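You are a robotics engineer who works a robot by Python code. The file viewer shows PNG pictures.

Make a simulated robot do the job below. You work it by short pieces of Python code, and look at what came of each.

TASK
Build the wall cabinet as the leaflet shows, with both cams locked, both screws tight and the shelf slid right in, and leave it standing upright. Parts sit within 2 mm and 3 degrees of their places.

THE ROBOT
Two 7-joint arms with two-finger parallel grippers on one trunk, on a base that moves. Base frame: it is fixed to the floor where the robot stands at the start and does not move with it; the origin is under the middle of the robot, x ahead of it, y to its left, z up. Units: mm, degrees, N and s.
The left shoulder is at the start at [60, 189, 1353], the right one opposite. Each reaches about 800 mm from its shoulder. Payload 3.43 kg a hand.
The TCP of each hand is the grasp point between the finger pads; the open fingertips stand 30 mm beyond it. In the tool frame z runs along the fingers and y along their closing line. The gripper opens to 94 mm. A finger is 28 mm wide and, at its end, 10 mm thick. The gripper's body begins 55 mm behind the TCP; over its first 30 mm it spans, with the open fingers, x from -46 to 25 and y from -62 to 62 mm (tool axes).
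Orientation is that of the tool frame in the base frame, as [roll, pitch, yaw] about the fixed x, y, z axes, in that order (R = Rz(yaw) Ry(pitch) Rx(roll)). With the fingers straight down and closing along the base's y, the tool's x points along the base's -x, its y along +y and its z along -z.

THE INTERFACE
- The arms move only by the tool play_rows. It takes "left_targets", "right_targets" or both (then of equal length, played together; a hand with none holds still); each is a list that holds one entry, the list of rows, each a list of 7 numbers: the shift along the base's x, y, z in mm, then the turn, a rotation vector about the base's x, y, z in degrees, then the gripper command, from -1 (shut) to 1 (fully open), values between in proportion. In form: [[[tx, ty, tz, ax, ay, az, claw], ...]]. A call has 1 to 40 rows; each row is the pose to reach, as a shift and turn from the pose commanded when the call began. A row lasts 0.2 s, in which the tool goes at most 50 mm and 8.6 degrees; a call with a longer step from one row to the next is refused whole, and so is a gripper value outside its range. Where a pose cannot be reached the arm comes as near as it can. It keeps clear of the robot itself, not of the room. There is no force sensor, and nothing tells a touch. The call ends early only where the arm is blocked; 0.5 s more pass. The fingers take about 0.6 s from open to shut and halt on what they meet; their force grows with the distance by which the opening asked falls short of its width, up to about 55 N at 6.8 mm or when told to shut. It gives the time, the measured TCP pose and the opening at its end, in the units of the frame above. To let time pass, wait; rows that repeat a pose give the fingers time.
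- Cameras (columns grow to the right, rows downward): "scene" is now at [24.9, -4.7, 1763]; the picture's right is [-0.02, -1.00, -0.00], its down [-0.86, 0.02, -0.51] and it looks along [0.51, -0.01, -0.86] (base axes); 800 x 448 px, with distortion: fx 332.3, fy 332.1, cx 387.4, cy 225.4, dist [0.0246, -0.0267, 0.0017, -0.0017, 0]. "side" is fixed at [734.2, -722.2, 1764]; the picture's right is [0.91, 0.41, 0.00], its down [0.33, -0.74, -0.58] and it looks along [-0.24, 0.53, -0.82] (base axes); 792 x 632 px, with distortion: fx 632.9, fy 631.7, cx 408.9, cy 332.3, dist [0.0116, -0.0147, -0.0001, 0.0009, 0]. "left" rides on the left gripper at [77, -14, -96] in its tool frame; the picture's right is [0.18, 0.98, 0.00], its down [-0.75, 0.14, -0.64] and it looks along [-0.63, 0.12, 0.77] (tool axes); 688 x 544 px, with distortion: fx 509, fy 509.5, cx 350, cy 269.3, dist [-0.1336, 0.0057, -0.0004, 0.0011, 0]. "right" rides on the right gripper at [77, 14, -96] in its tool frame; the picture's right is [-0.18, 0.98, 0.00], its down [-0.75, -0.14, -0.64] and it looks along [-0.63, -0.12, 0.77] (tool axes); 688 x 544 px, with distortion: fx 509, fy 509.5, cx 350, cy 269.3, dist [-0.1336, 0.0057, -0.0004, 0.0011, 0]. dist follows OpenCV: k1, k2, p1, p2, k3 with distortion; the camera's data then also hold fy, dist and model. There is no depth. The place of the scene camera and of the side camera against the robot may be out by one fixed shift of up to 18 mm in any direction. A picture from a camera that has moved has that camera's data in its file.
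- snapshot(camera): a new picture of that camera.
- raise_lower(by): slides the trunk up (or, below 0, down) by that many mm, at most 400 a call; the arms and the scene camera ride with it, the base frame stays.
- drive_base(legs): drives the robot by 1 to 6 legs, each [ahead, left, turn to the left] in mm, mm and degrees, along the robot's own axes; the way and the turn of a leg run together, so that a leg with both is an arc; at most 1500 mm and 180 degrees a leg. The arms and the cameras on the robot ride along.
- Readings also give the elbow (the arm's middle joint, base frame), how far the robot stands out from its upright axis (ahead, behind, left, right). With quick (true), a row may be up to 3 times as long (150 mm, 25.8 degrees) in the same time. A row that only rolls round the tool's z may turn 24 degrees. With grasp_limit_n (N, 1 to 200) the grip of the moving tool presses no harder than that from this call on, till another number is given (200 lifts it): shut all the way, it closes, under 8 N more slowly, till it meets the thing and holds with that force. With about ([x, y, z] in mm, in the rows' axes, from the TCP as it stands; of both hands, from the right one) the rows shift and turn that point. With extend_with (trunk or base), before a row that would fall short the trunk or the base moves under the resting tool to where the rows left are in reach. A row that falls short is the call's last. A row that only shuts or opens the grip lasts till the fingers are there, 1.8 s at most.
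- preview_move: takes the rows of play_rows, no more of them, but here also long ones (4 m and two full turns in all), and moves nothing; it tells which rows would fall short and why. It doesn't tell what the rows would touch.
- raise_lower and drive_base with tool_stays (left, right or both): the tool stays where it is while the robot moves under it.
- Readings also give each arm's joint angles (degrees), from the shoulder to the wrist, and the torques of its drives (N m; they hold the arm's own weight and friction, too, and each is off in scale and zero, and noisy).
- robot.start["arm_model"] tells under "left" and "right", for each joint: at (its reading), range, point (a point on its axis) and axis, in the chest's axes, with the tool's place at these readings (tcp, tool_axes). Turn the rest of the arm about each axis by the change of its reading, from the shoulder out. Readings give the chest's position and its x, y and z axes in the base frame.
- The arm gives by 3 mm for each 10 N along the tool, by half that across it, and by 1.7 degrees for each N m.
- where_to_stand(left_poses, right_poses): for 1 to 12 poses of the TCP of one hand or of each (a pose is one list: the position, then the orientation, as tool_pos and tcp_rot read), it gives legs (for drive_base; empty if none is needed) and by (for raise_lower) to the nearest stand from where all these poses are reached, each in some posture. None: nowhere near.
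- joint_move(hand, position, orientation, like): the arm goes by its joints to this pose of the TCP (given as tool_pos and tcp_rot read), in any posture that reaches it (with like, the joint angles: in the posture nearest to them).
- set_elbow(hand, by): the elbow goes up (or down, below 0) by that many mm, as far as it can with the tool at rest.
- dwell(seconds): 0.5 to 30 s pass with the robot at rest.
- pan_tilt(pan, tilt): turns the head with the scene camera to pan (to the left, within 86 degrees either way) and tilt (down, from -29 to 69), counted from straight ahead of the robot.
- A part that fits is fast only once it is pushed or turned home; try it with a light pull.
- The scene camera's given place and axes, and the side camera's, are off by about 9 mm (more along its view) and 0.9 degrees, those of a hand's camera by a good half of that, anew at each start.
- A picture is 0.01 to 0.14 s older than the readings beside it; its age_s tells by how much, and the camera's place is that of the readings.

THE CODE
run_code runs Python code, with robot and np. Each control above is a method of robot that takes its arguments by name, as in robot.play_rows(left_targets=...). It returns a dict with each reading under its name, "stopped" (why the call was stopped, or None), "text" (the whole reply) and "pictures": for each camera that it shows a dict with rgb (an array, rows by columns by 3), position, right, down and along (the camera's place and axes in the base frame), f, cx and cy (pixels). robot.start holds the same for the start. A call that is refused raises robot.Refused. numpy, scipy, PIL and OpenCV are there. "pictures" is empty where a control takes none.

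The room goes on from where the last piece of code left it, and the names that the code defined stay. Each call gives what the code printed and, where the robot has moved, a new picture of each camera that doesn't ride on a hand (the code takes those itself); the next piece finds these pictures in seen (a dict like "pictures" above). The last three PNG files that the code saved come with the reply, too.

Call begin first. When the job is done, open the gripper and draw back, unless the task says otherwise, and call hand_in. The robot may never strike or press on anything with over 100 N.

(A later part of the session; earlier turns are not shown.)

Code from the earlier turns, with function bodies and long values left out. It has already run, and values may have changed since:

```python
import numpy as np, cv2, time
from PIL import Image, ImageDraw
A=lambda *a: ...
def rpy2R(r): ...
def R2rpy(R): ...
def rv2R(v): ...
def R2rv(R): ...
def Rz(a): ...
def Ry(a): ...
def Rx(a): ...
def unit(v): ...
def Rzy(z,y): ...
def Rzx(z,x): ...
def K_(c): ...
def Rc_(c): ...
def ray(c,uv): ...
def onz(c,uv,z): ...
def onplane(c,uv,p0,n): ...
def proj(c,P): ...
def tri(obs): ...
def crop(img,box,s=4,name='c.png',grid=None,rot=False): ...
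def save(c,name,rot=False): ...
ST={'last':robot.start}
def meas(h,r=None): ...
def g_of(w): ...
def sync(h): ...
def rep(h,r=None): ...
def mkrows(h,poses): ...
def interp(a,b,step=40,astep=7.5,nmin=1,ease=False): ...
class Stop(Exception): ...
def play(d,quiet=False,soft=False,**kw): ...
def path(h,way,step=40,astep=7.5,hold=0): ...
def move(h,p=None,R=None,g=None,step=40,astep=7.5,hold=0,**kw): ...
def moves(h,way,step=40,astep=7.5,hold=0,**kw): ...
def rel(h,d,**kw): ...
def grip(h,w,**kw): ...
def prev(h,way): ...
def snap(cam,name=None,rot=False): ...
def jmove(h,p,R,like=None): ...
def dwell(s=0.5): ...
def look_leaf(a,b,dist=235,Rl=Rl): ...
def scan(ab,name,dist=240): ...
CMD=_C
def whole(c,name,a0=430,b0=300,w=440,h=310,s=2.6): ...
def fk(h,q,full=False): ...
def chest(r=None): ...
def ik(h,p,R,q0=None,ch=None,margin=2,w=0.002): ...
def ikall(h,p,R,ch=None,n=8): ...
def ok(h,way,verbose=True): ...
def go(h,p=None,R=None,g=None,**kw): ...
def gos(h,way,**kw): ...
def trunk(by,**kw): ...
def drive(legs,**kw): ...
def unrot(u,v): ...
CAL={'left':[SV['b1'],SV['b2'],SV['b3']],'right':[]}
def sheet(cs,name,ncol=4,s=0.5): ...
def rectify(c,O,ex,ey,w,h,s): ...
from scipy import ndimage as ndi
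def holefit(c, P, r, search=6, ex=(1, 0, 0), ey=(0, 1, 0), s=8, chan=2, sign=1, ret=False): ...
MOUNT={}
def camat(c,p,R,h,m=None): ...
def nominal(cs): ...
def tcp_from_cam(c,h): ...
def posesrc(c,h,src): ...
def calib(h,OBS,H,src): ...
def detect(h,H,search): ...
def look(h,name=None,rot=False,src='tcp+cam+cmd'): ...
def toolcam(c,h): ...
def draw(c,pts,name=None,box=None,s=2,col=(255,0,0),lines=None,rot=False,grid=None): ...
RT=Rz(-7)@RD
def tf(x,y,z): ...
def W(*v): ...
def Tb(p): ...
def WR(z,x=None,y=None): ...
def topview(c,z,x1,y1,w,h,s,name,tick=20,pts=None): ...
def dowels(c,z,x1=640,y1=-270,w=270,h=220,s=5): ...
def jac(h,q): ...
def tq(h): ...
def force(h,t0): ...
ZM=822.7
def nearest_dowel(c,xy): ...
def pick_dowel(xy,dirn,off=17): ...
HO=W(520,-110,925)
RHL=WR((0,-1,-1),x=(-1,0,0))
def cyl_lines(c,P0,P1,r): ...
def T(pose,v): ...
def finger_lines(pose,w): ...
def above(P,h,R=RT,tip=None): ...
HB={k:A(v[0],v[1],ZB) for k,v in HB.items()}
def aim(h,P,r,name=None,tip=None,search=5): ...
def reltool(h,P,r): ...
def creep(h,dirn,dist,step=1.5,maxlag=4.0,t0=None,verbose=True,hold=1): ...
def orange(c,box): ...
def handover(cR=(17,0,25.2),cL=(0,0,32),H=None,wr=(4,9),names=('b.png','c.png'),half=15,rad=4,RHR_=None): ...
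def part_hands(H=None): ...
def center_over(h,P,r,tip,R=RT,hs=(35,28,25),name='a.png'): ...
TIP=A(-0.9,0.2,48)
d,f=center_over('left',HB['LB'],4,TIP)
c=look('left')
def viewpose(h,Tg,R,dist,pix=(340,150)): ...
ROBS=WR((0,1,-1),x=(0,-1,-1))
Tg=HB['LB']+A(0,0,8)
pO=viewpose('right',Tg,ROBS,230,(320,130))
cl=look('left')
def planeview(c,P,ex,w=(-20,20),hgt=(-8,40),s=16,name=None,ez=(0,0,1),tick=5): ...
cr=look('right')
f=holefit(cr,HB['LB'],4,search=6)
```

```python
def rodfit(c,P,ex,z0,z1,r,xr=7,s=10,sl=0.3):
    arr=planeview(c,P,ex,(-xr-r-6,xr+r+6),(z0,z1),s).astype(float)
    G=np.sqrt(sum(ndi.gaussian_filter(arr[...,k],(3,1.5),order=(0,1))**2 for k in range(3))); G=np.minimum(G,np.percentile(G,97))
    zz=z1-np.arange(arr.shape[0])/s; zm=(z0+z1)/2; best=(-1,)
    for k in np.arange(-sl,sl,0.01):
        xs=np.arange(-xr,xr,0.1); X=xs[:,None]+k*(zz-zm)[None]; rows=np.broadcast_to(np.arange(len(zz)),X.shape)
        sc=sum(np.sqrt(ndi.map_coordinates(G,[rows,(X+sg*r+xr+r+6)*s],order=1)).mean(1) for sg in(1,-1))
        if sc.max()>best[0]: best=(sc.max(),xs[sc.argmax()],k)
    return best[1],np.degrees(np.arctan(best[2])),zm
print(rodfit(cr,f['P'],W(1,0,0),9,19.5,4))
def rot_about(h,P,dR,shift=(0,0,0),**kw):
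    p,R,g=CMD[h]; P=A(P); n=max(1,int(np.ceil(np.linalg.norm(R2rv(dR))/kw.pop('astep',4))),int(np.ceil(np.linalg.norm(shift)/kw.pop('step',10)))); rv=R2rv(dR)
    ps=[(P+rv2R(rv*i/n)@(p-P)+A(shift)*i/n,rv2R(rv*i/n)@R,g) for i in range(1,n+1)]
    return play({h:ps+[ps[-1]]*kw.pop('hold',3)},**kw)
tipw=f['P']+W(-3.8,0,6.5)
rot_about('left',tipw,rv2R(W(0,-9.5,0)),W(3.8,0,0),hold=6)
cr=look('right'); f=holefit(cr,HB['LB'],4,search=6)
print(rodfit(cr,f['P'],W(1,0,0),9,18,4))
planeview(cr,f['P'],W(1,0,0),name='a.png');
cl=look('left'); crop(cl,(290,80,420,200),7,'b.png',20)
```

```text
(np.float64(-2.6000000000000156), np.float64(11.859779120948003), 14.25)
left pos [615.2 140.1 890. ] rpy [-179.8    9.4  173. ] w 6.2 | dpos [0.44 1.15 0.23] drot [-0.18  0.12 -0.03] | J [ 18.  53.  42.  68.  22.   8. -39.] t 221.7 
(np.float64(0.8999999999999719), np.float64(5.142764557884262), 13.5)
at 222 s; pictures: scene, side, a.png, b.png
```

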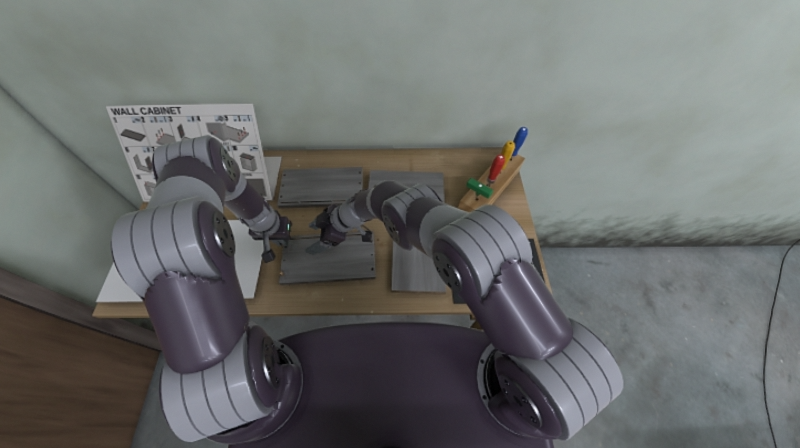

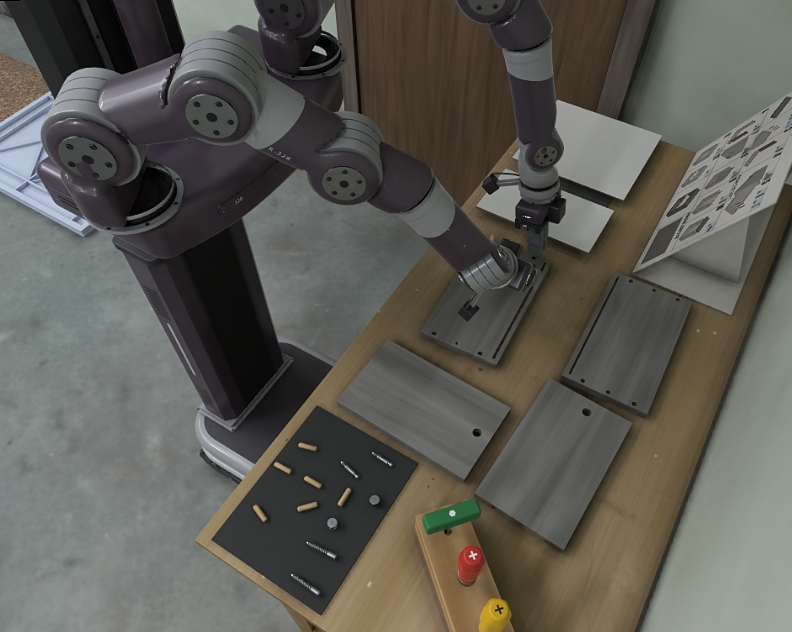

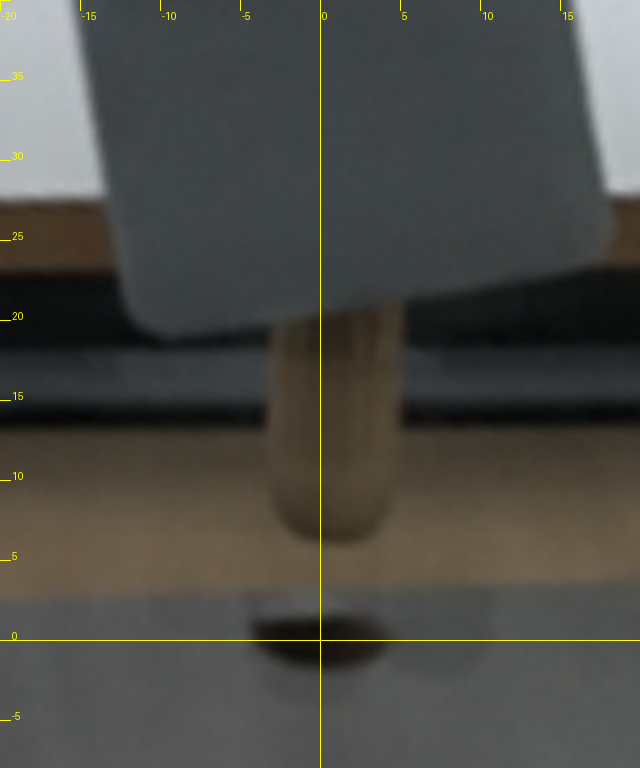

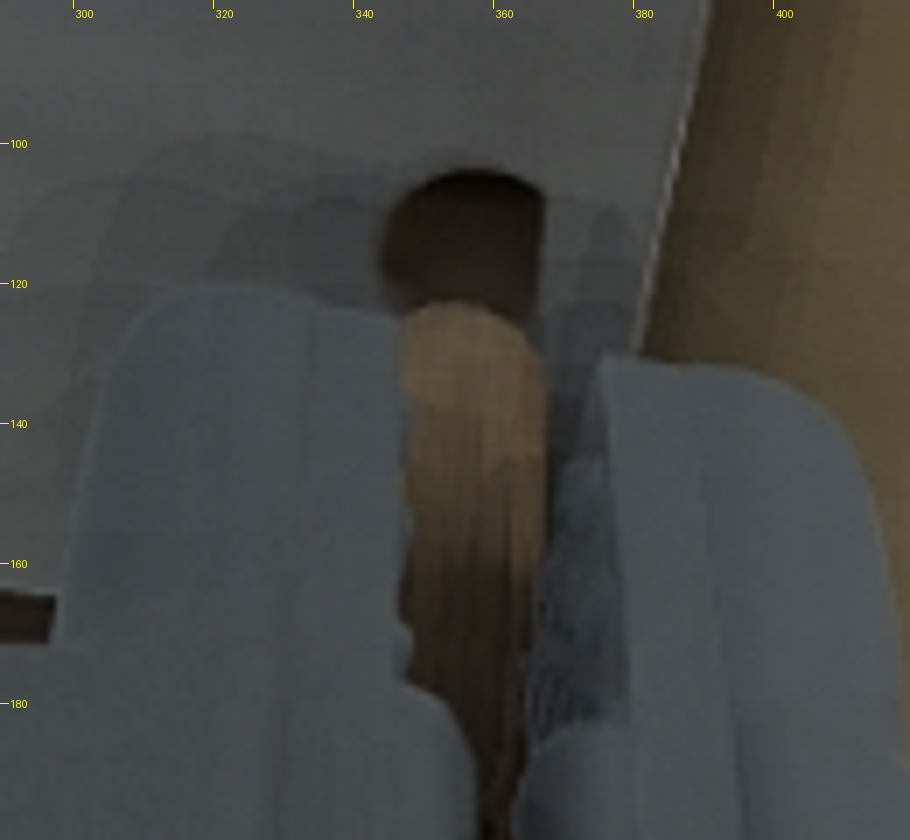

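```python
rot_about('left',f['P']+W(0.6,0,6.5),rv2R(W(0,-3,0)),W(-0.6,0,-3.5),hold=5)
cr=look('right'); f=holefit(cr,HB['LB'],4,search=6)
planeview(cr,HB['LB']*0+f['P'],W(1,0,0),name='a.png');
log=creep('left',(0,0,-1),9,step=1.5,maxlag=2.8)
cr=look('right'); planeview(cr,f['P'],W(1,0,0),name='b.png');
```

```text
left pos [611.3 140.1 886.9] rpy [-179.7   12.4  173.1] w 6.2 | dpos [-0.4   0.78  0.9 ] drot [-0.28  0.13  0.04] | J [ 18.  46.  58.  58.  35.   7. -52.] t 223.0 
1.5 lag 1.2 e [-0.46  0.39  1.22] F [ 2.  1. -4.] p [611.3 139.8 885.6] w 6.2
3.0 lag 1.2 e [-0.3  -0.32  1.21] F [ 2.  0. -4.] p [612.1 138.7 884.2] w 6.2
4.5 lag 1.4 e [0.5  1.08 1.38] F [0. 0. 1.] p [612.7 140.5 882. ] w 6.2
6.0 lag 2.8 e [0.37 1.39 2.81] F [-1.  1.  7.] p [612.5 140.8 881.9] w 6.2
at 225 s; pictures: scene, side, a.png, b.png
```

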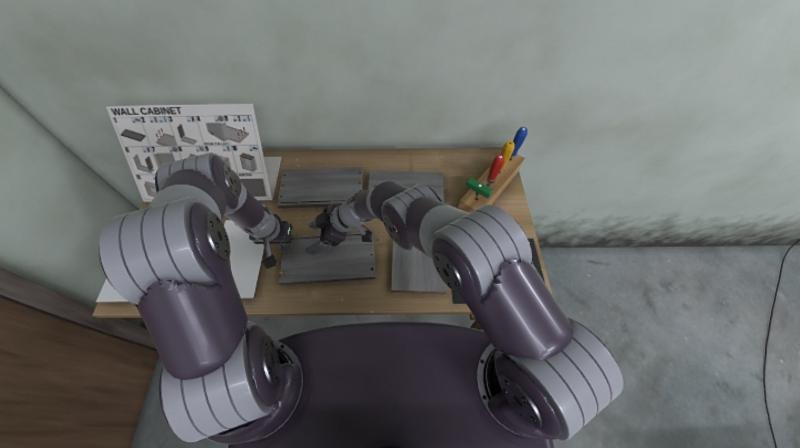

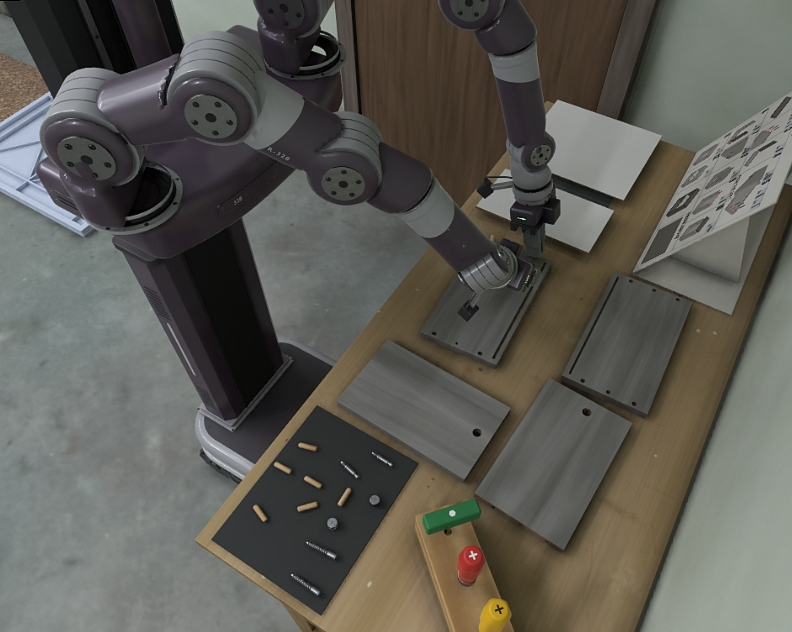

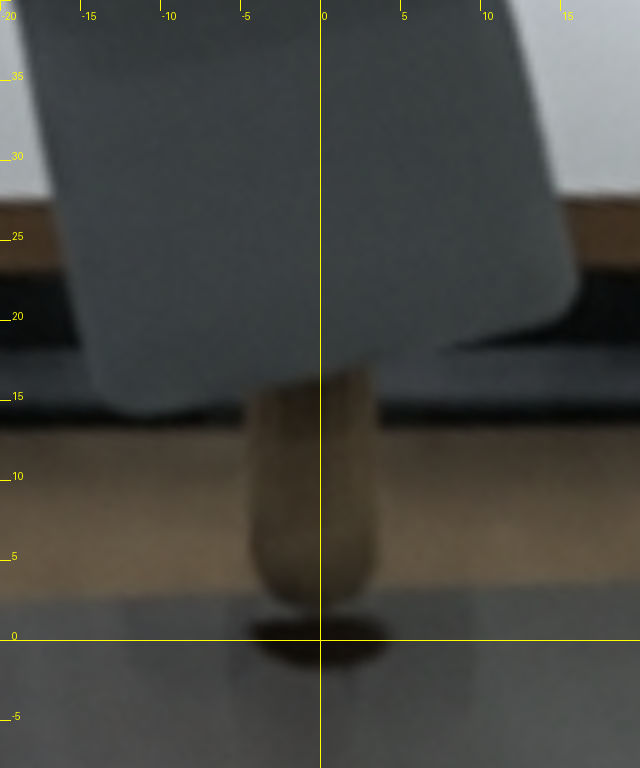

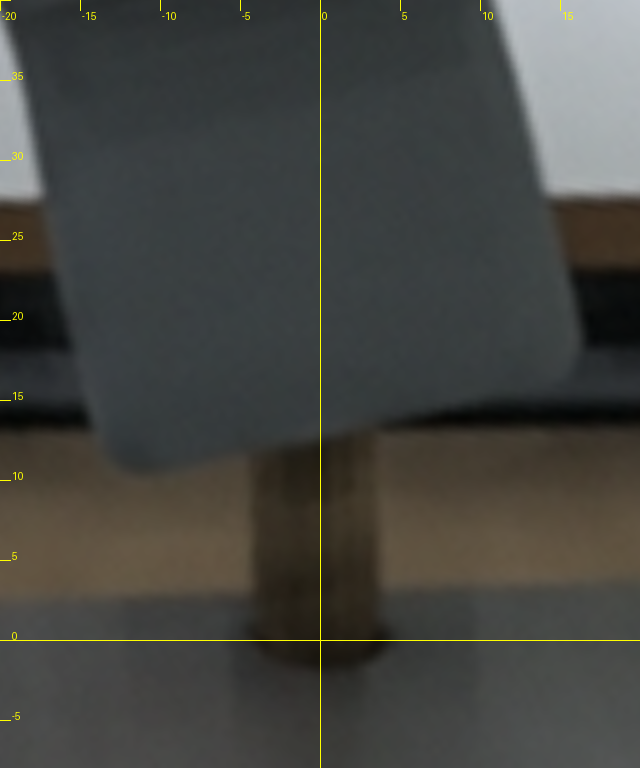

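```python
def wiggle(h,rad,dz=0,turns=2,n=8,ax=None,**kw):
    p,R,g=CMD[h]; e1,e2=(A(1,0,0),A(0,1,0)) if ax is None else ax; N=n*turns
    ps=[(p+rad*min(1,(i+1)/3,(N-i)/3)*(e1*np.cos(2*np.pi*i/n)+e2*np.sin(2*np.pi*i/n))+np.cross(e1,e2)*dz*(i+1)/N,R,g) for i in range(N)]
    return play({h:ps+[(p+np.cross(e1,e2)*dz,R,g)]*2},**kw)
cl=look('left'); crop(cl,(290,80,420,200),7,'a.png',20)
wiggle('left',1.0,0,turns=1)
wiggle('left',1.0,-2,turns=1)
cl=look('left'); crop(cl,(290,80,420,200),7,'c.png',20)
cr=look('right'); planeview(cr,f['P'],W(1,0,0),name='b.png');
```

```text
left pos [612.6 140.9 881.9] rpy [-179.8   12.5  173.2] w 6.2 | dpos [0.9  1.58 1.9 ] drot [-0.19  0.02  0.16] | J [ 18.  47.  58.  57.  35.   7. -52.] t 227.2 
left pos [609.6 138.8 879.7] rpy [-179.7   12.3  173.2] w 6.2 | dpos [-2.1  -0.52  1.7 ] drot [-0.27  0.23  0.14] | J [ 18.  48.  58.  57.  35.   7. -52.] t 229.3
at 229 s; pictures: scene, side, a.png, c.png, b.png
```

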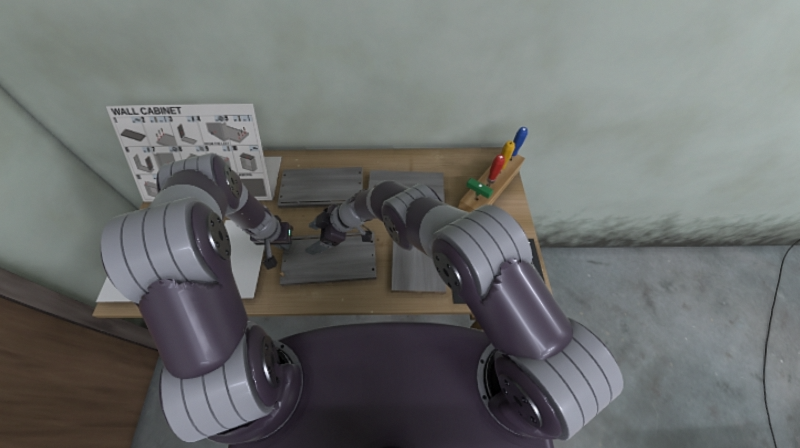

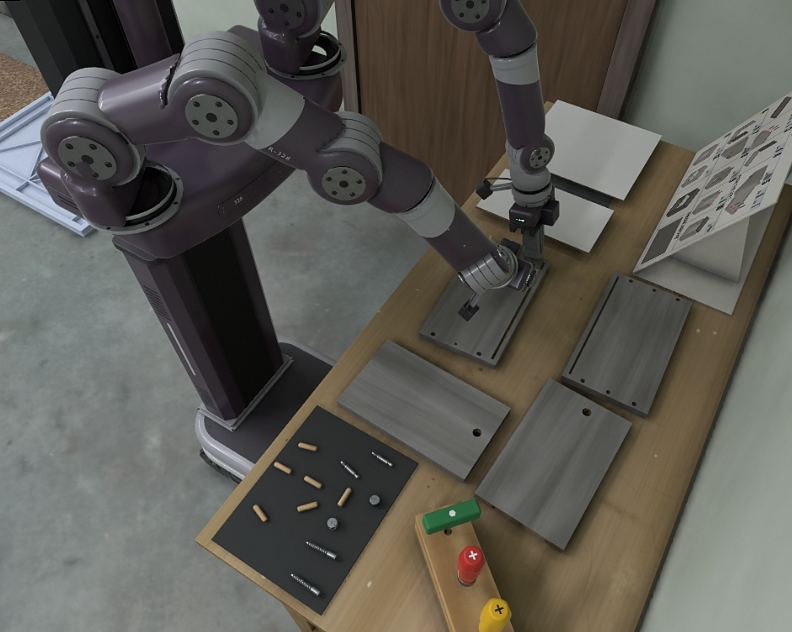

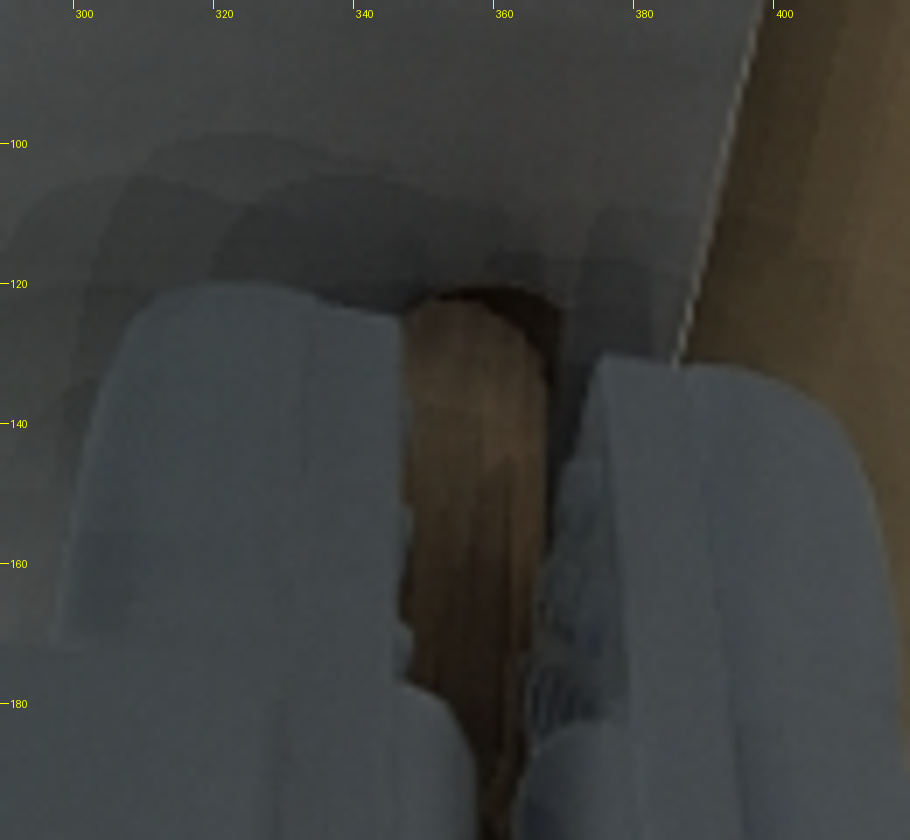

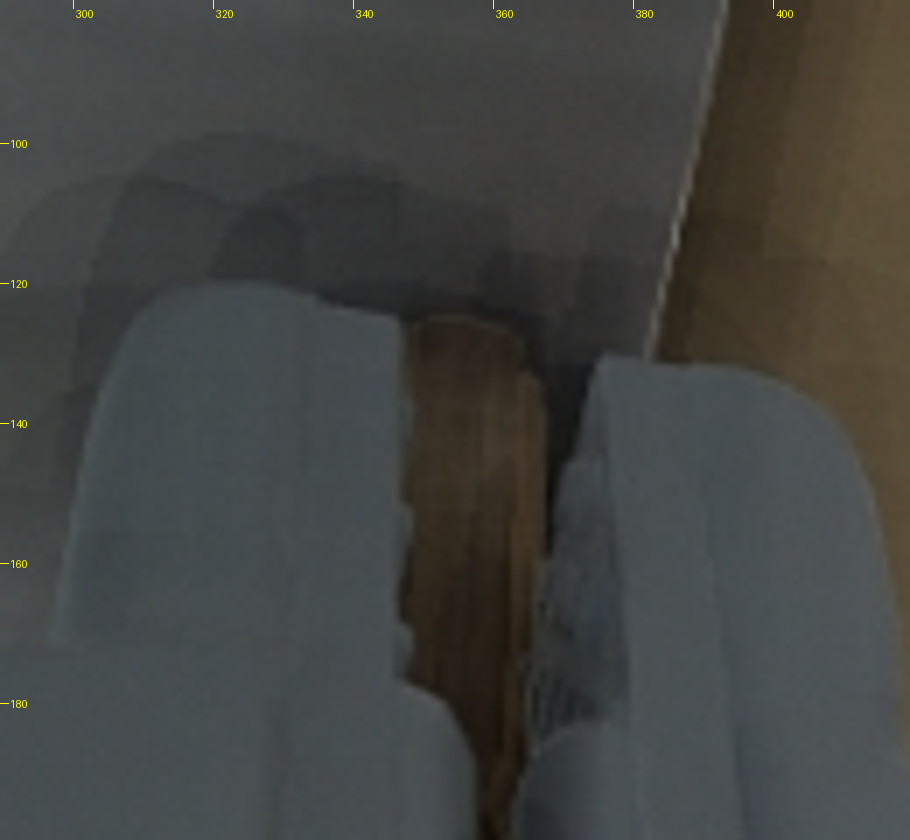

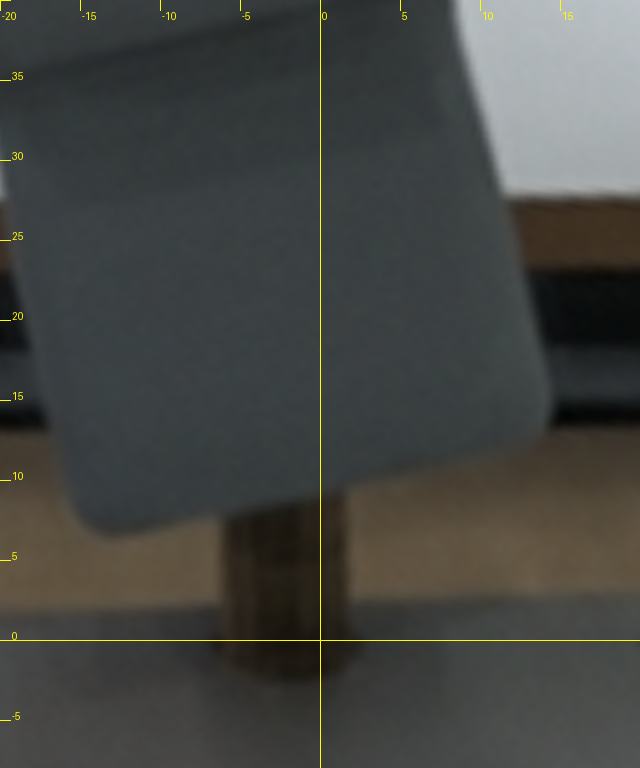

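```python
log=creep('left',(0,0,-1),9,step=1.5,maxlag=6.5)
def unload(h,dirn,log,keep=1.0):
    rel(h,-unit(dirn)*max(0,log[-1][1]-keep),step=5,hold=1,quiet=True)
unload('left',(0,0,-1),log)
grip('left',30,quiet=True)
rel('left',(0,0,25),step=10,quiet=True)
def press(h,P,ztop,R=RT,maxlag=12.5,dist=34):
    move(h,(P[0],P[1],ztop+30+12),R,g=-1,step=15,astep=5,hold=4,quiet=True)
    move(h,(P[0],P[1],ztop+30+3),R,step=5,hold=1,quiet=True)
    log=creep(h,(0,0,-1),dist,step=2.5,maxlag=maxlag)
    z=meas(h)[0][2]-30; print('top at',z)
    unload(h,(0,0,-1),log)
    move(h,(P[0],P[1],z+30+22),R,step=10,hold=2,g=g_of(40),quiet=True)
press('left',f['P']+W(-2,-2,0),860)
cl=look('left'); crop(cl,(250,0,450,230),4,'a.png',20)
cr=look('right'); save(cr,'b.png',True)
```

```text
1.5 lag 2.5 e [-2.04 -0.44  2.49] F [-1. -0.  5.] p [609.8 138.7 879.3] w 6.2
3.0 lag 3.2 e [-1.5   0.2   3.17] F [-3. -1.  7.] p [609.7 139.  877.9] w 6.2
4.5 lag 2.8 e [-1.96 -0.32  2.8 ] F [-3. -3.  8.] p [610.5 138.6 877. ] w 6.2
6.0 lag 2.8 e [-2.73  1.44  2.82] F [ 1. -3.  0.] p [609.5 141.4 875.1] w 6.2
7.5 lag 3.6 e [-2.    1.54  3.57] F [-2. -1. 10.] p [609.6 141.4 874.9] w 6.2
9.0 lag 5.0 e [-2.    1.51  4.97] F [-3. -0. 13.] p [609.6 141.4 874.8] w 6.2
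2.4 lag -0.0 e [-0.28  0.14 -0.02] F [-1. -0.  2.] p [615.3 139.2 890.2] w 0.1
4.9 lag 0.8 e [0.29 0.49 0.83] F [-1. -0.  2.] p [616.1 139.3 888.9] w 0.1
7.3 lag 3.0 e [0.48 0.21 3.03] F [-1. -1.  7.] p [616.2 139.  888.7] w 0.1
9.7 lag 5.4 e [0.33 0.45 5.37] F [-5. -2. 19.] p [616.1 139.2 888.6] w 0.1
12.1 lag 6.0 e [-0.25 -0.21  5.97] F [-3. -1. 24.] p [617.  138.6 887. ] w 0.1
14.6 lag 7.6 e [-0.63  0.9   7.56] F [-7.  1. 30.] p [616.4 139.3 886. ] w 0.1
17.0 lag 8.3 e [-0.51  0.44  8.33] F [-6.  2. 32.] p [616.7 139.3 883.9] w 0.1
19.4 lag 10.7 e [-0.4   0.94 10.7 ] F [-7.  1. 37.] p [616.8 139.8 883.8] w 0.1
21.9 lag 13.0 e [-0.07  1.41 13.02] F [-7.  0. 48.] p [616.8 139.7 883.8] w 0.1
top at 853.8
at 244 s; pictures: scene, side, a.png, b.png
```

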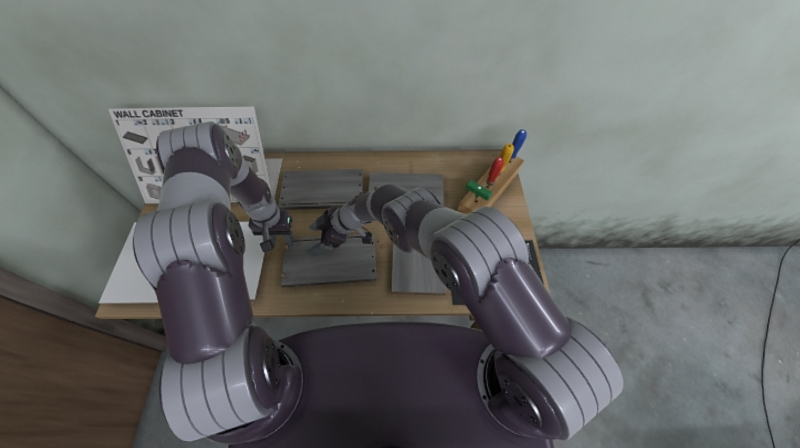

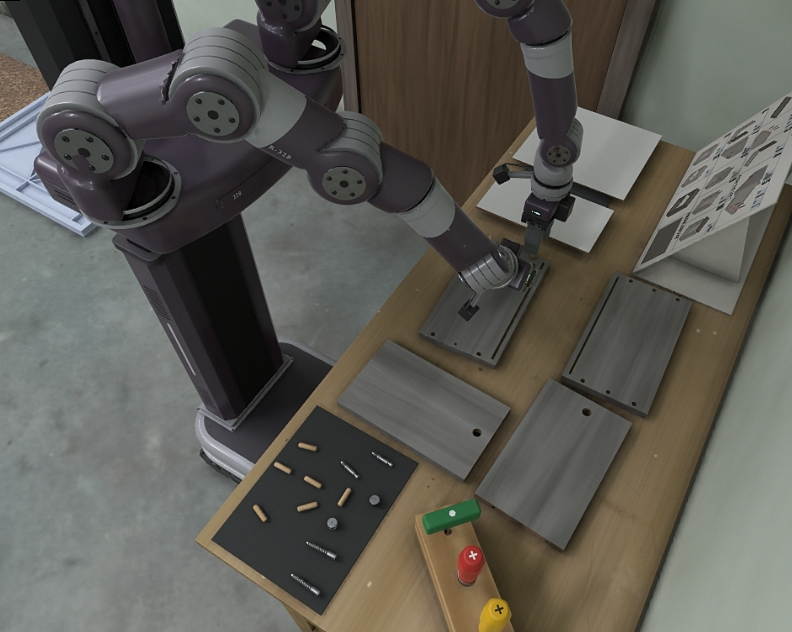

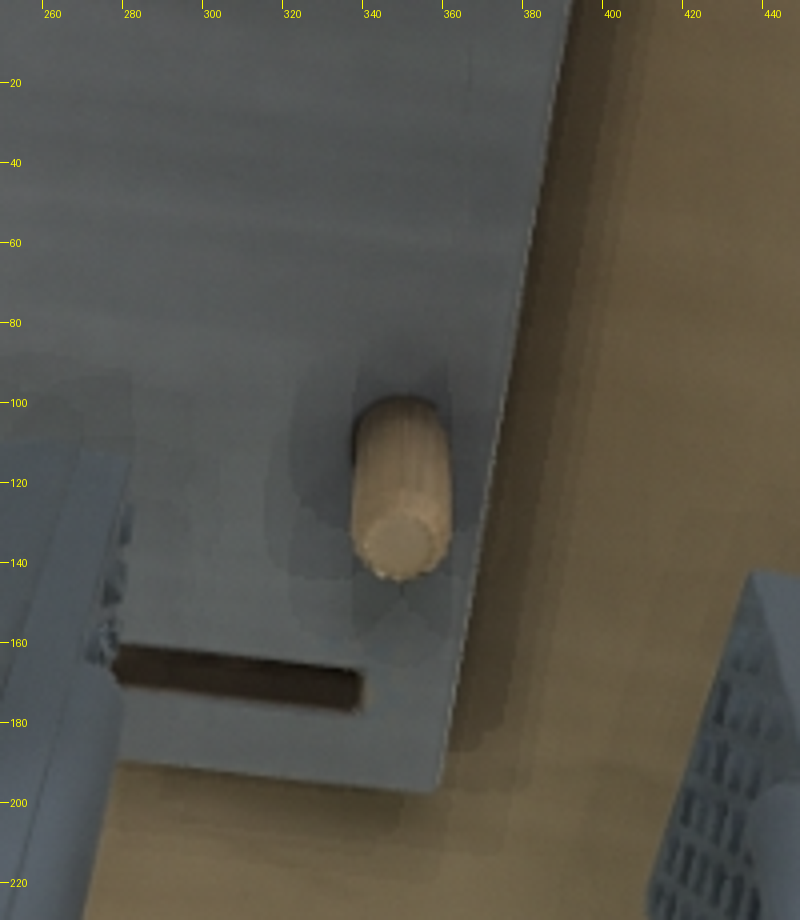

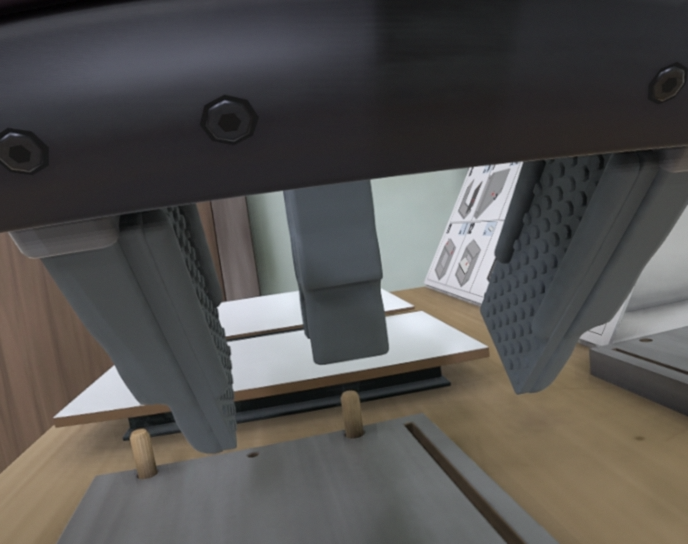

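```python
go('left',W(520,130,990),RT,quiet=True)
gos('right',[(W(560,-100,960),ROBS),(W(540,-250,960),WR((0,0,-1),x=(0,-1,0))),(W(530,-334,930),RT)],quiet=True)
def metal(c,z,xy,half=32,s=8,thr=None,name=None):
    x1,y1=xy[0]+half,xy[1]+half
    im=rectify(c,W(x1,y1,z),W(0,-1,0),W(-1,0,0),2*half,2*half,s); g=ndi.gaussian_filter(im.astype(float),(1,1,0))
    bg=np.median(g[...,1]); m=(g[...,1]>bg+(thr or 14))&(g[...,0]-g[...,2]<10)
    m=ndi.binary_opening(ndi.binary_closing(m,iterations=8),iterations=2); L,n=ndi.label(m)
    cs=ndi.center_of_mass(m,L,range(1,n+1)); ar=ndi.sum(m,L,range(1,n+1))/s/s
    k=min([i for i in range(n) if ar[i]>60],key=lambda i:np.hypot(cs[i][0]-half*s,cs[i][1]-half*s))
    yy,xx=np.nonzero(L==k+1); p=np.c_[x1-yy/s,y1-xx/s]; mu=p.mean(0); ev,V=np.linalg.eigh(np.cov(p.T)); d=V[:,1]*(1 if V[0,1]<0 else -1)
    t=(p-mu)@d; cc=mu+d*(t.max()+t.min())/2
    if name:
        im=im.copy(); e=(L==k+1)^ndi.binary_erosion(L==k+1); im[e]=(255,0,0); Image.fromarray(im).save(name)
    return dict(c=cc,d=d,L=t.max()-t.min(),a=ar[k])
go('right',W(525,-333,885),WR((0,0,-1),x=(-1,0.17,0)),g=g_of(50),hold=4)
c=look('right'); b=metal(c,ZM+3.5,(532,-334),name='a.png'); print(b)
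```

```text
right pos [ 480.2 -394.7  885.6] rpy [-179.8    0.2  163.3] w 49.6 | dpos [-0.3 -0.2  0.6] drot [-0.25 -0.13 -0.05] | J [ 8. 51. 49. 74. -2.  6.  3.] t 252.5 
{'c': array([ 533.61, -334.32]), 'd': array([-0.98,  0.19]), 'L': np.float64(39.37016705684327), 'a': np.float64(206.40625)}
at 253 s; pictures: scene, side, a.png
```

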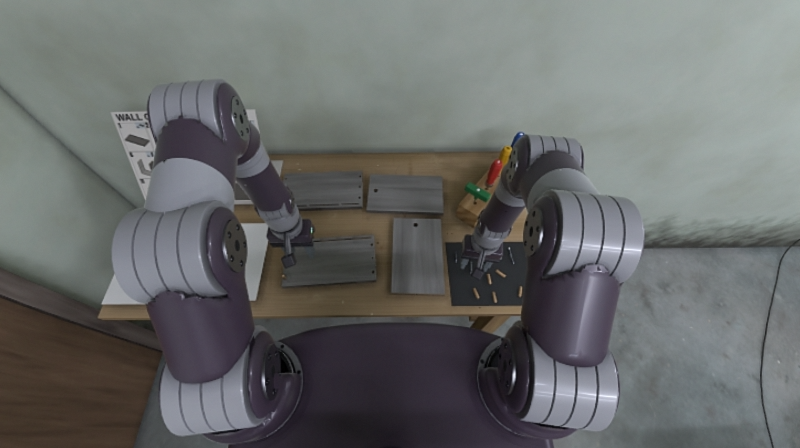

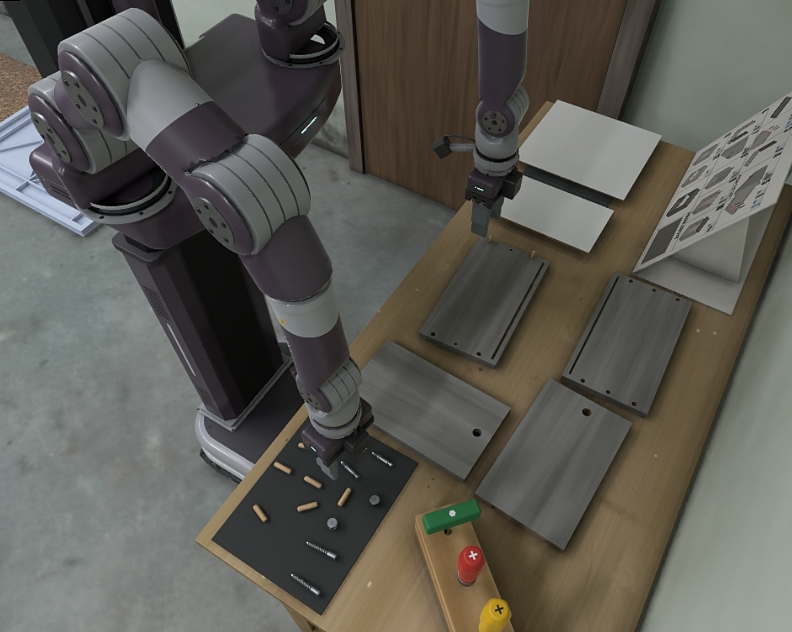

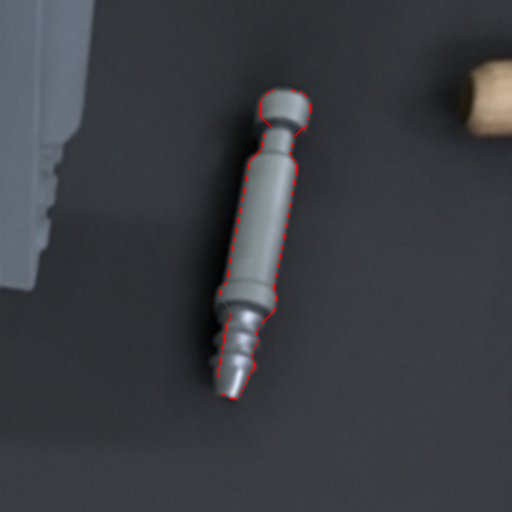

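```python
def pick_at(cc,d,xoff,z=None,w=20,zup=900):
    d=unit([d[0],d[1],0]); R=WR((0,0,-1),x=d); z=ZM+30.8 if z is None else z
    p=lambda zz: W(*(A(cc[0],cc[1],zz)-d*xoff))
    move('right',p(870),R,g=g_of(w),quiet=True,hold=3)
    move('right',p(z),R,step=6,hold=1)
    grip('right',0)
    move('right',p(zup),R,step=15,quiet=True,hold=1)
    return look('right')
c=pick_at(b['c']+0.6*b['d']+A(0,0.3),b['d'],-13.5); crop(c,(180,60,440,300),3,'a.png',20)
H=HO; Rr=ROBS; cR=(-13.5,0,25.6); cL=(0,0,34.5)
pR=H-Rr@A(cR); pL=H-RHL@A(cL); Ht=Tb(H)
go('left',W(Ht[0]-10,Ht[1]+190,Ht[2]+75),RT,g=g_of(24),quiet=True)
gos('right',[(W(Ht[0]-20,Ht[1]-210,Ht[2]+30),WR((0,0,-1),x=(0,-1,0))),(pR,Rr)])
go('left',pL-RHL[:,2]*45,RHL,quiet=True)
move('left',pL-RHL[:,2]*22,RHL,step=15,hold=5)
cl=look('left'); cr=look('right')
draw(cl,[],'b.png',(270,60,430,220),6,lines=cyl_lines(cl,T(cl['pose'],(0,0,22+15)),T(cl['pose'],(0,0,22+54)),3.25),grid=20)
```

```text
right pos [ 474.  -392.5  852.1] rpy [-179.8    0.   161.9] w 19.5 | dpos [-1.51 -0.29 -1.4 ] drot [-0.19  0.06 -0.14] | J [ 8. 57. 49. 69. -3.  5.  5.] t 254.3 
right pos [ 474.  -392.5  852.4] rpy [-179.8    0.   161.9] w 5.3 | dpos [-1.51 -0.29 -1.1 ] drot [-0.19  0.06 -0.14] | J [ 8. 57. 49. 69. -3.  5.  5.] t 255.1 
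right pos [ 500.6 -199.4  935.1] rpy [180.   45.  -97.2] w 5.3 | dpos [1.25 0.59 1.54] drot [-0.   0.  -0.2] | J [   0.   39.   80.   45.   74.   47. -157.] t 261.9 
left pos [ 507.4 -132.6  964.7] rpy [-135.1    0.   172.9] w 23.9 | dpos [-0.19  0.3  -0.25] drot [ 0.1  -0.01 -0.1 ] | J [ -4.  36.  66.  66.  81.  46. -73.] t 265.7
at 266 s; pictures: scene, side, a.png, b.png
```

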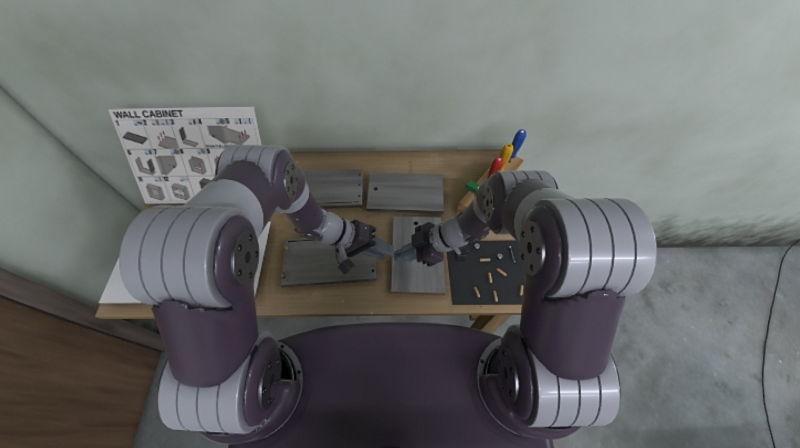

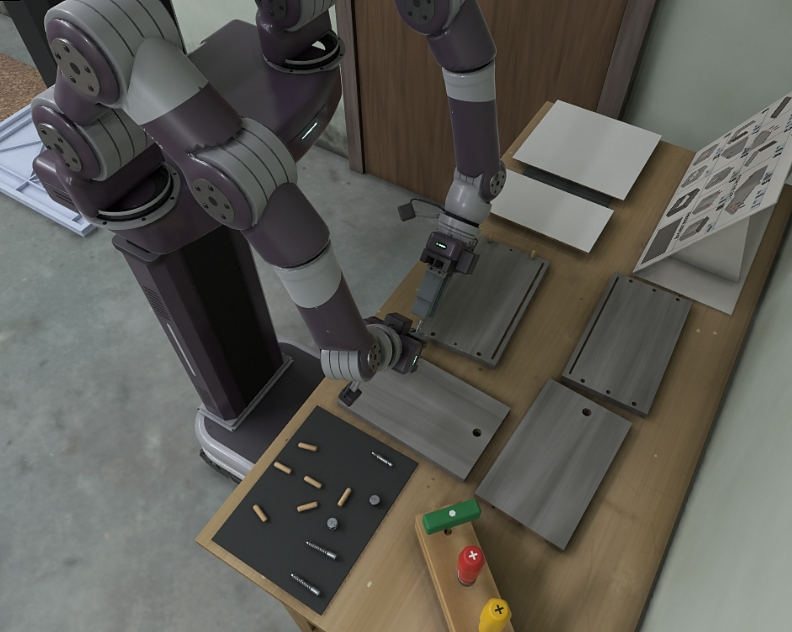

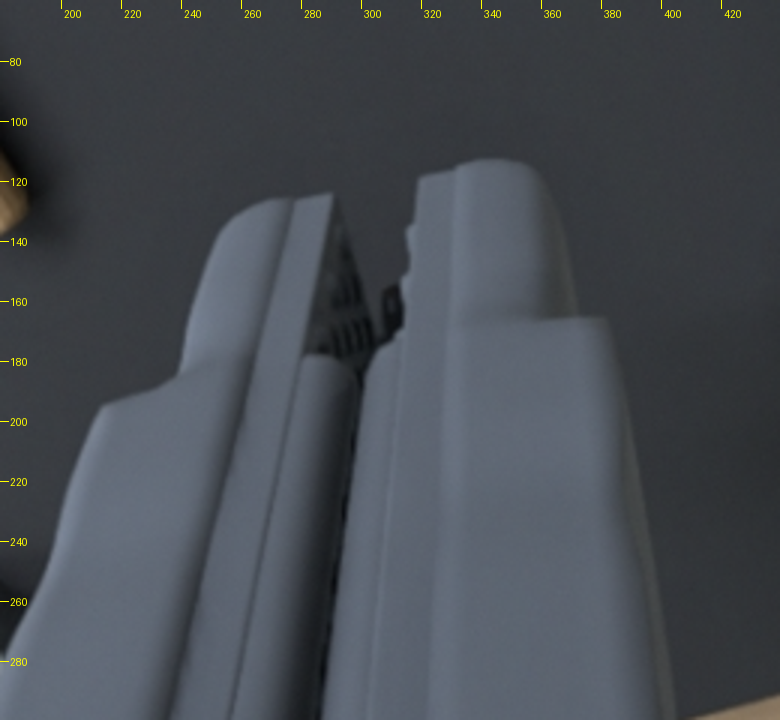

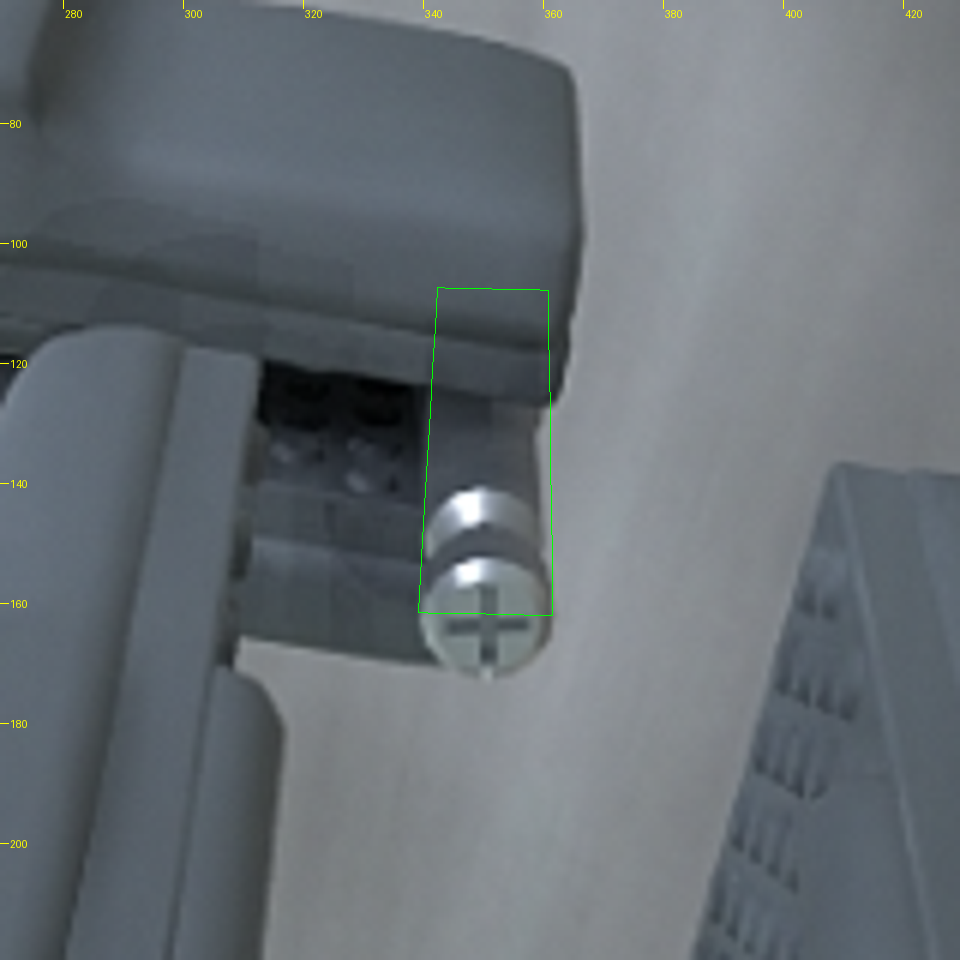

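```python
move('left',pL,RHL,step=8,hold=2)
grip('left',0)
assert 3<ST['last']['left_grip_width']<8
grip('right',30,quiet=True)
move('left',pL-RHL[:,2]*15,RHL,step=8,hold=1,quiet=True)
move('left',pL-RHL[:,2]*50,RHL,step=15,quiet=True)
go('left',W(510,60,980),RT,quiet=True)
TIP=A(0,0,54)
LM=HB['LM']+W(-3,-1.5,0)
d,f=center_over('left',LM,2.5,TIP,hs=(30,22,18),name='a.png')
LM=f['P']
pO=viewpose('right',LM+A(0,0,12),ROBS,230,(320,130))
gos('right',[(W(550,-20,960),ROBS,g_of(70)),(pO,ROBS)],hold=4)
rel('left',(d[0],d[1],d[2]+5),hold=4,step=6)
cr=look('right'); fr=holefit(cr,LM,2.5,search=6); print(fr)
planeview(cr,fr['P'],W(1,0,0),name='b.png');
cl=look('left'); crop(cl,(290,80,420,200),7,'c.png',20)
```

```text
left pos [ 504.6 -148.1  948.4] rpy [-135.1    0.   172.9] w 23.9 | dpos [-1.09  0.24 -1.  ] drot [ 0.1  -0.01 -0.1 ] | J [ -6.  39.  66.  62.  84.  45. -73.] t 266.8 
left pos [ 504.6 -148.1  948.7] rpy [-135.     0.1  172.8] w 4.7 | dpos [-1.09  0.24 -0.7 ] drot [-0.01 -0.1  -0.2 ] | J [ -6.  39.  66.  62.  84.  45. -73.] t 267.6 
hole [569.3  141.57 835.8 ] r 2.47 rms 0.06 tip [571.92 142.87 865.49] d [ -2.62  -1.3  -29.69]
hole [569.15 141.32 835.8 ] r 2.47 rms 0.07 tip [570.1  140.57 857.9 ] d [ -0.94   0.75 -22.1 ]
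hole [569.23 141.41 835.8 ] r 2.46 rms 0.06 tip [569.13 141.65 853.61] d [  0.1   -0.24 -17.81]
right pos [545.7  35.7 912.8] rpy [179.8  45.1 -97.1] w 70.3 | dpos [-0.73 -1.29  0.31] drot [0.12 0.13 0.04] | J [ -34.   60.   61.   28.   88.   36. -134.] t 280.7 
left pos [568.7 140.5 895.8] rpy [-179.8   -0.2  173. ] w 4.7 | dpos [-0.76 -0.32  0.6 ] drot [-0.17  0.22  0.  ] | J [ 17.  67.  11.  94.   0.   7. -17.] t 283.0 
{'P': array([570.49, 143.35, 835.8 ]), 'uv': array([316.1 , 106.66]), 'r': np.float64(2.413782941262092), 'rms': 0.2800865810303054, 'score': 42.48534823022495}
at 283 s; pictures: scene, side, a.png, b.png, c.png
```

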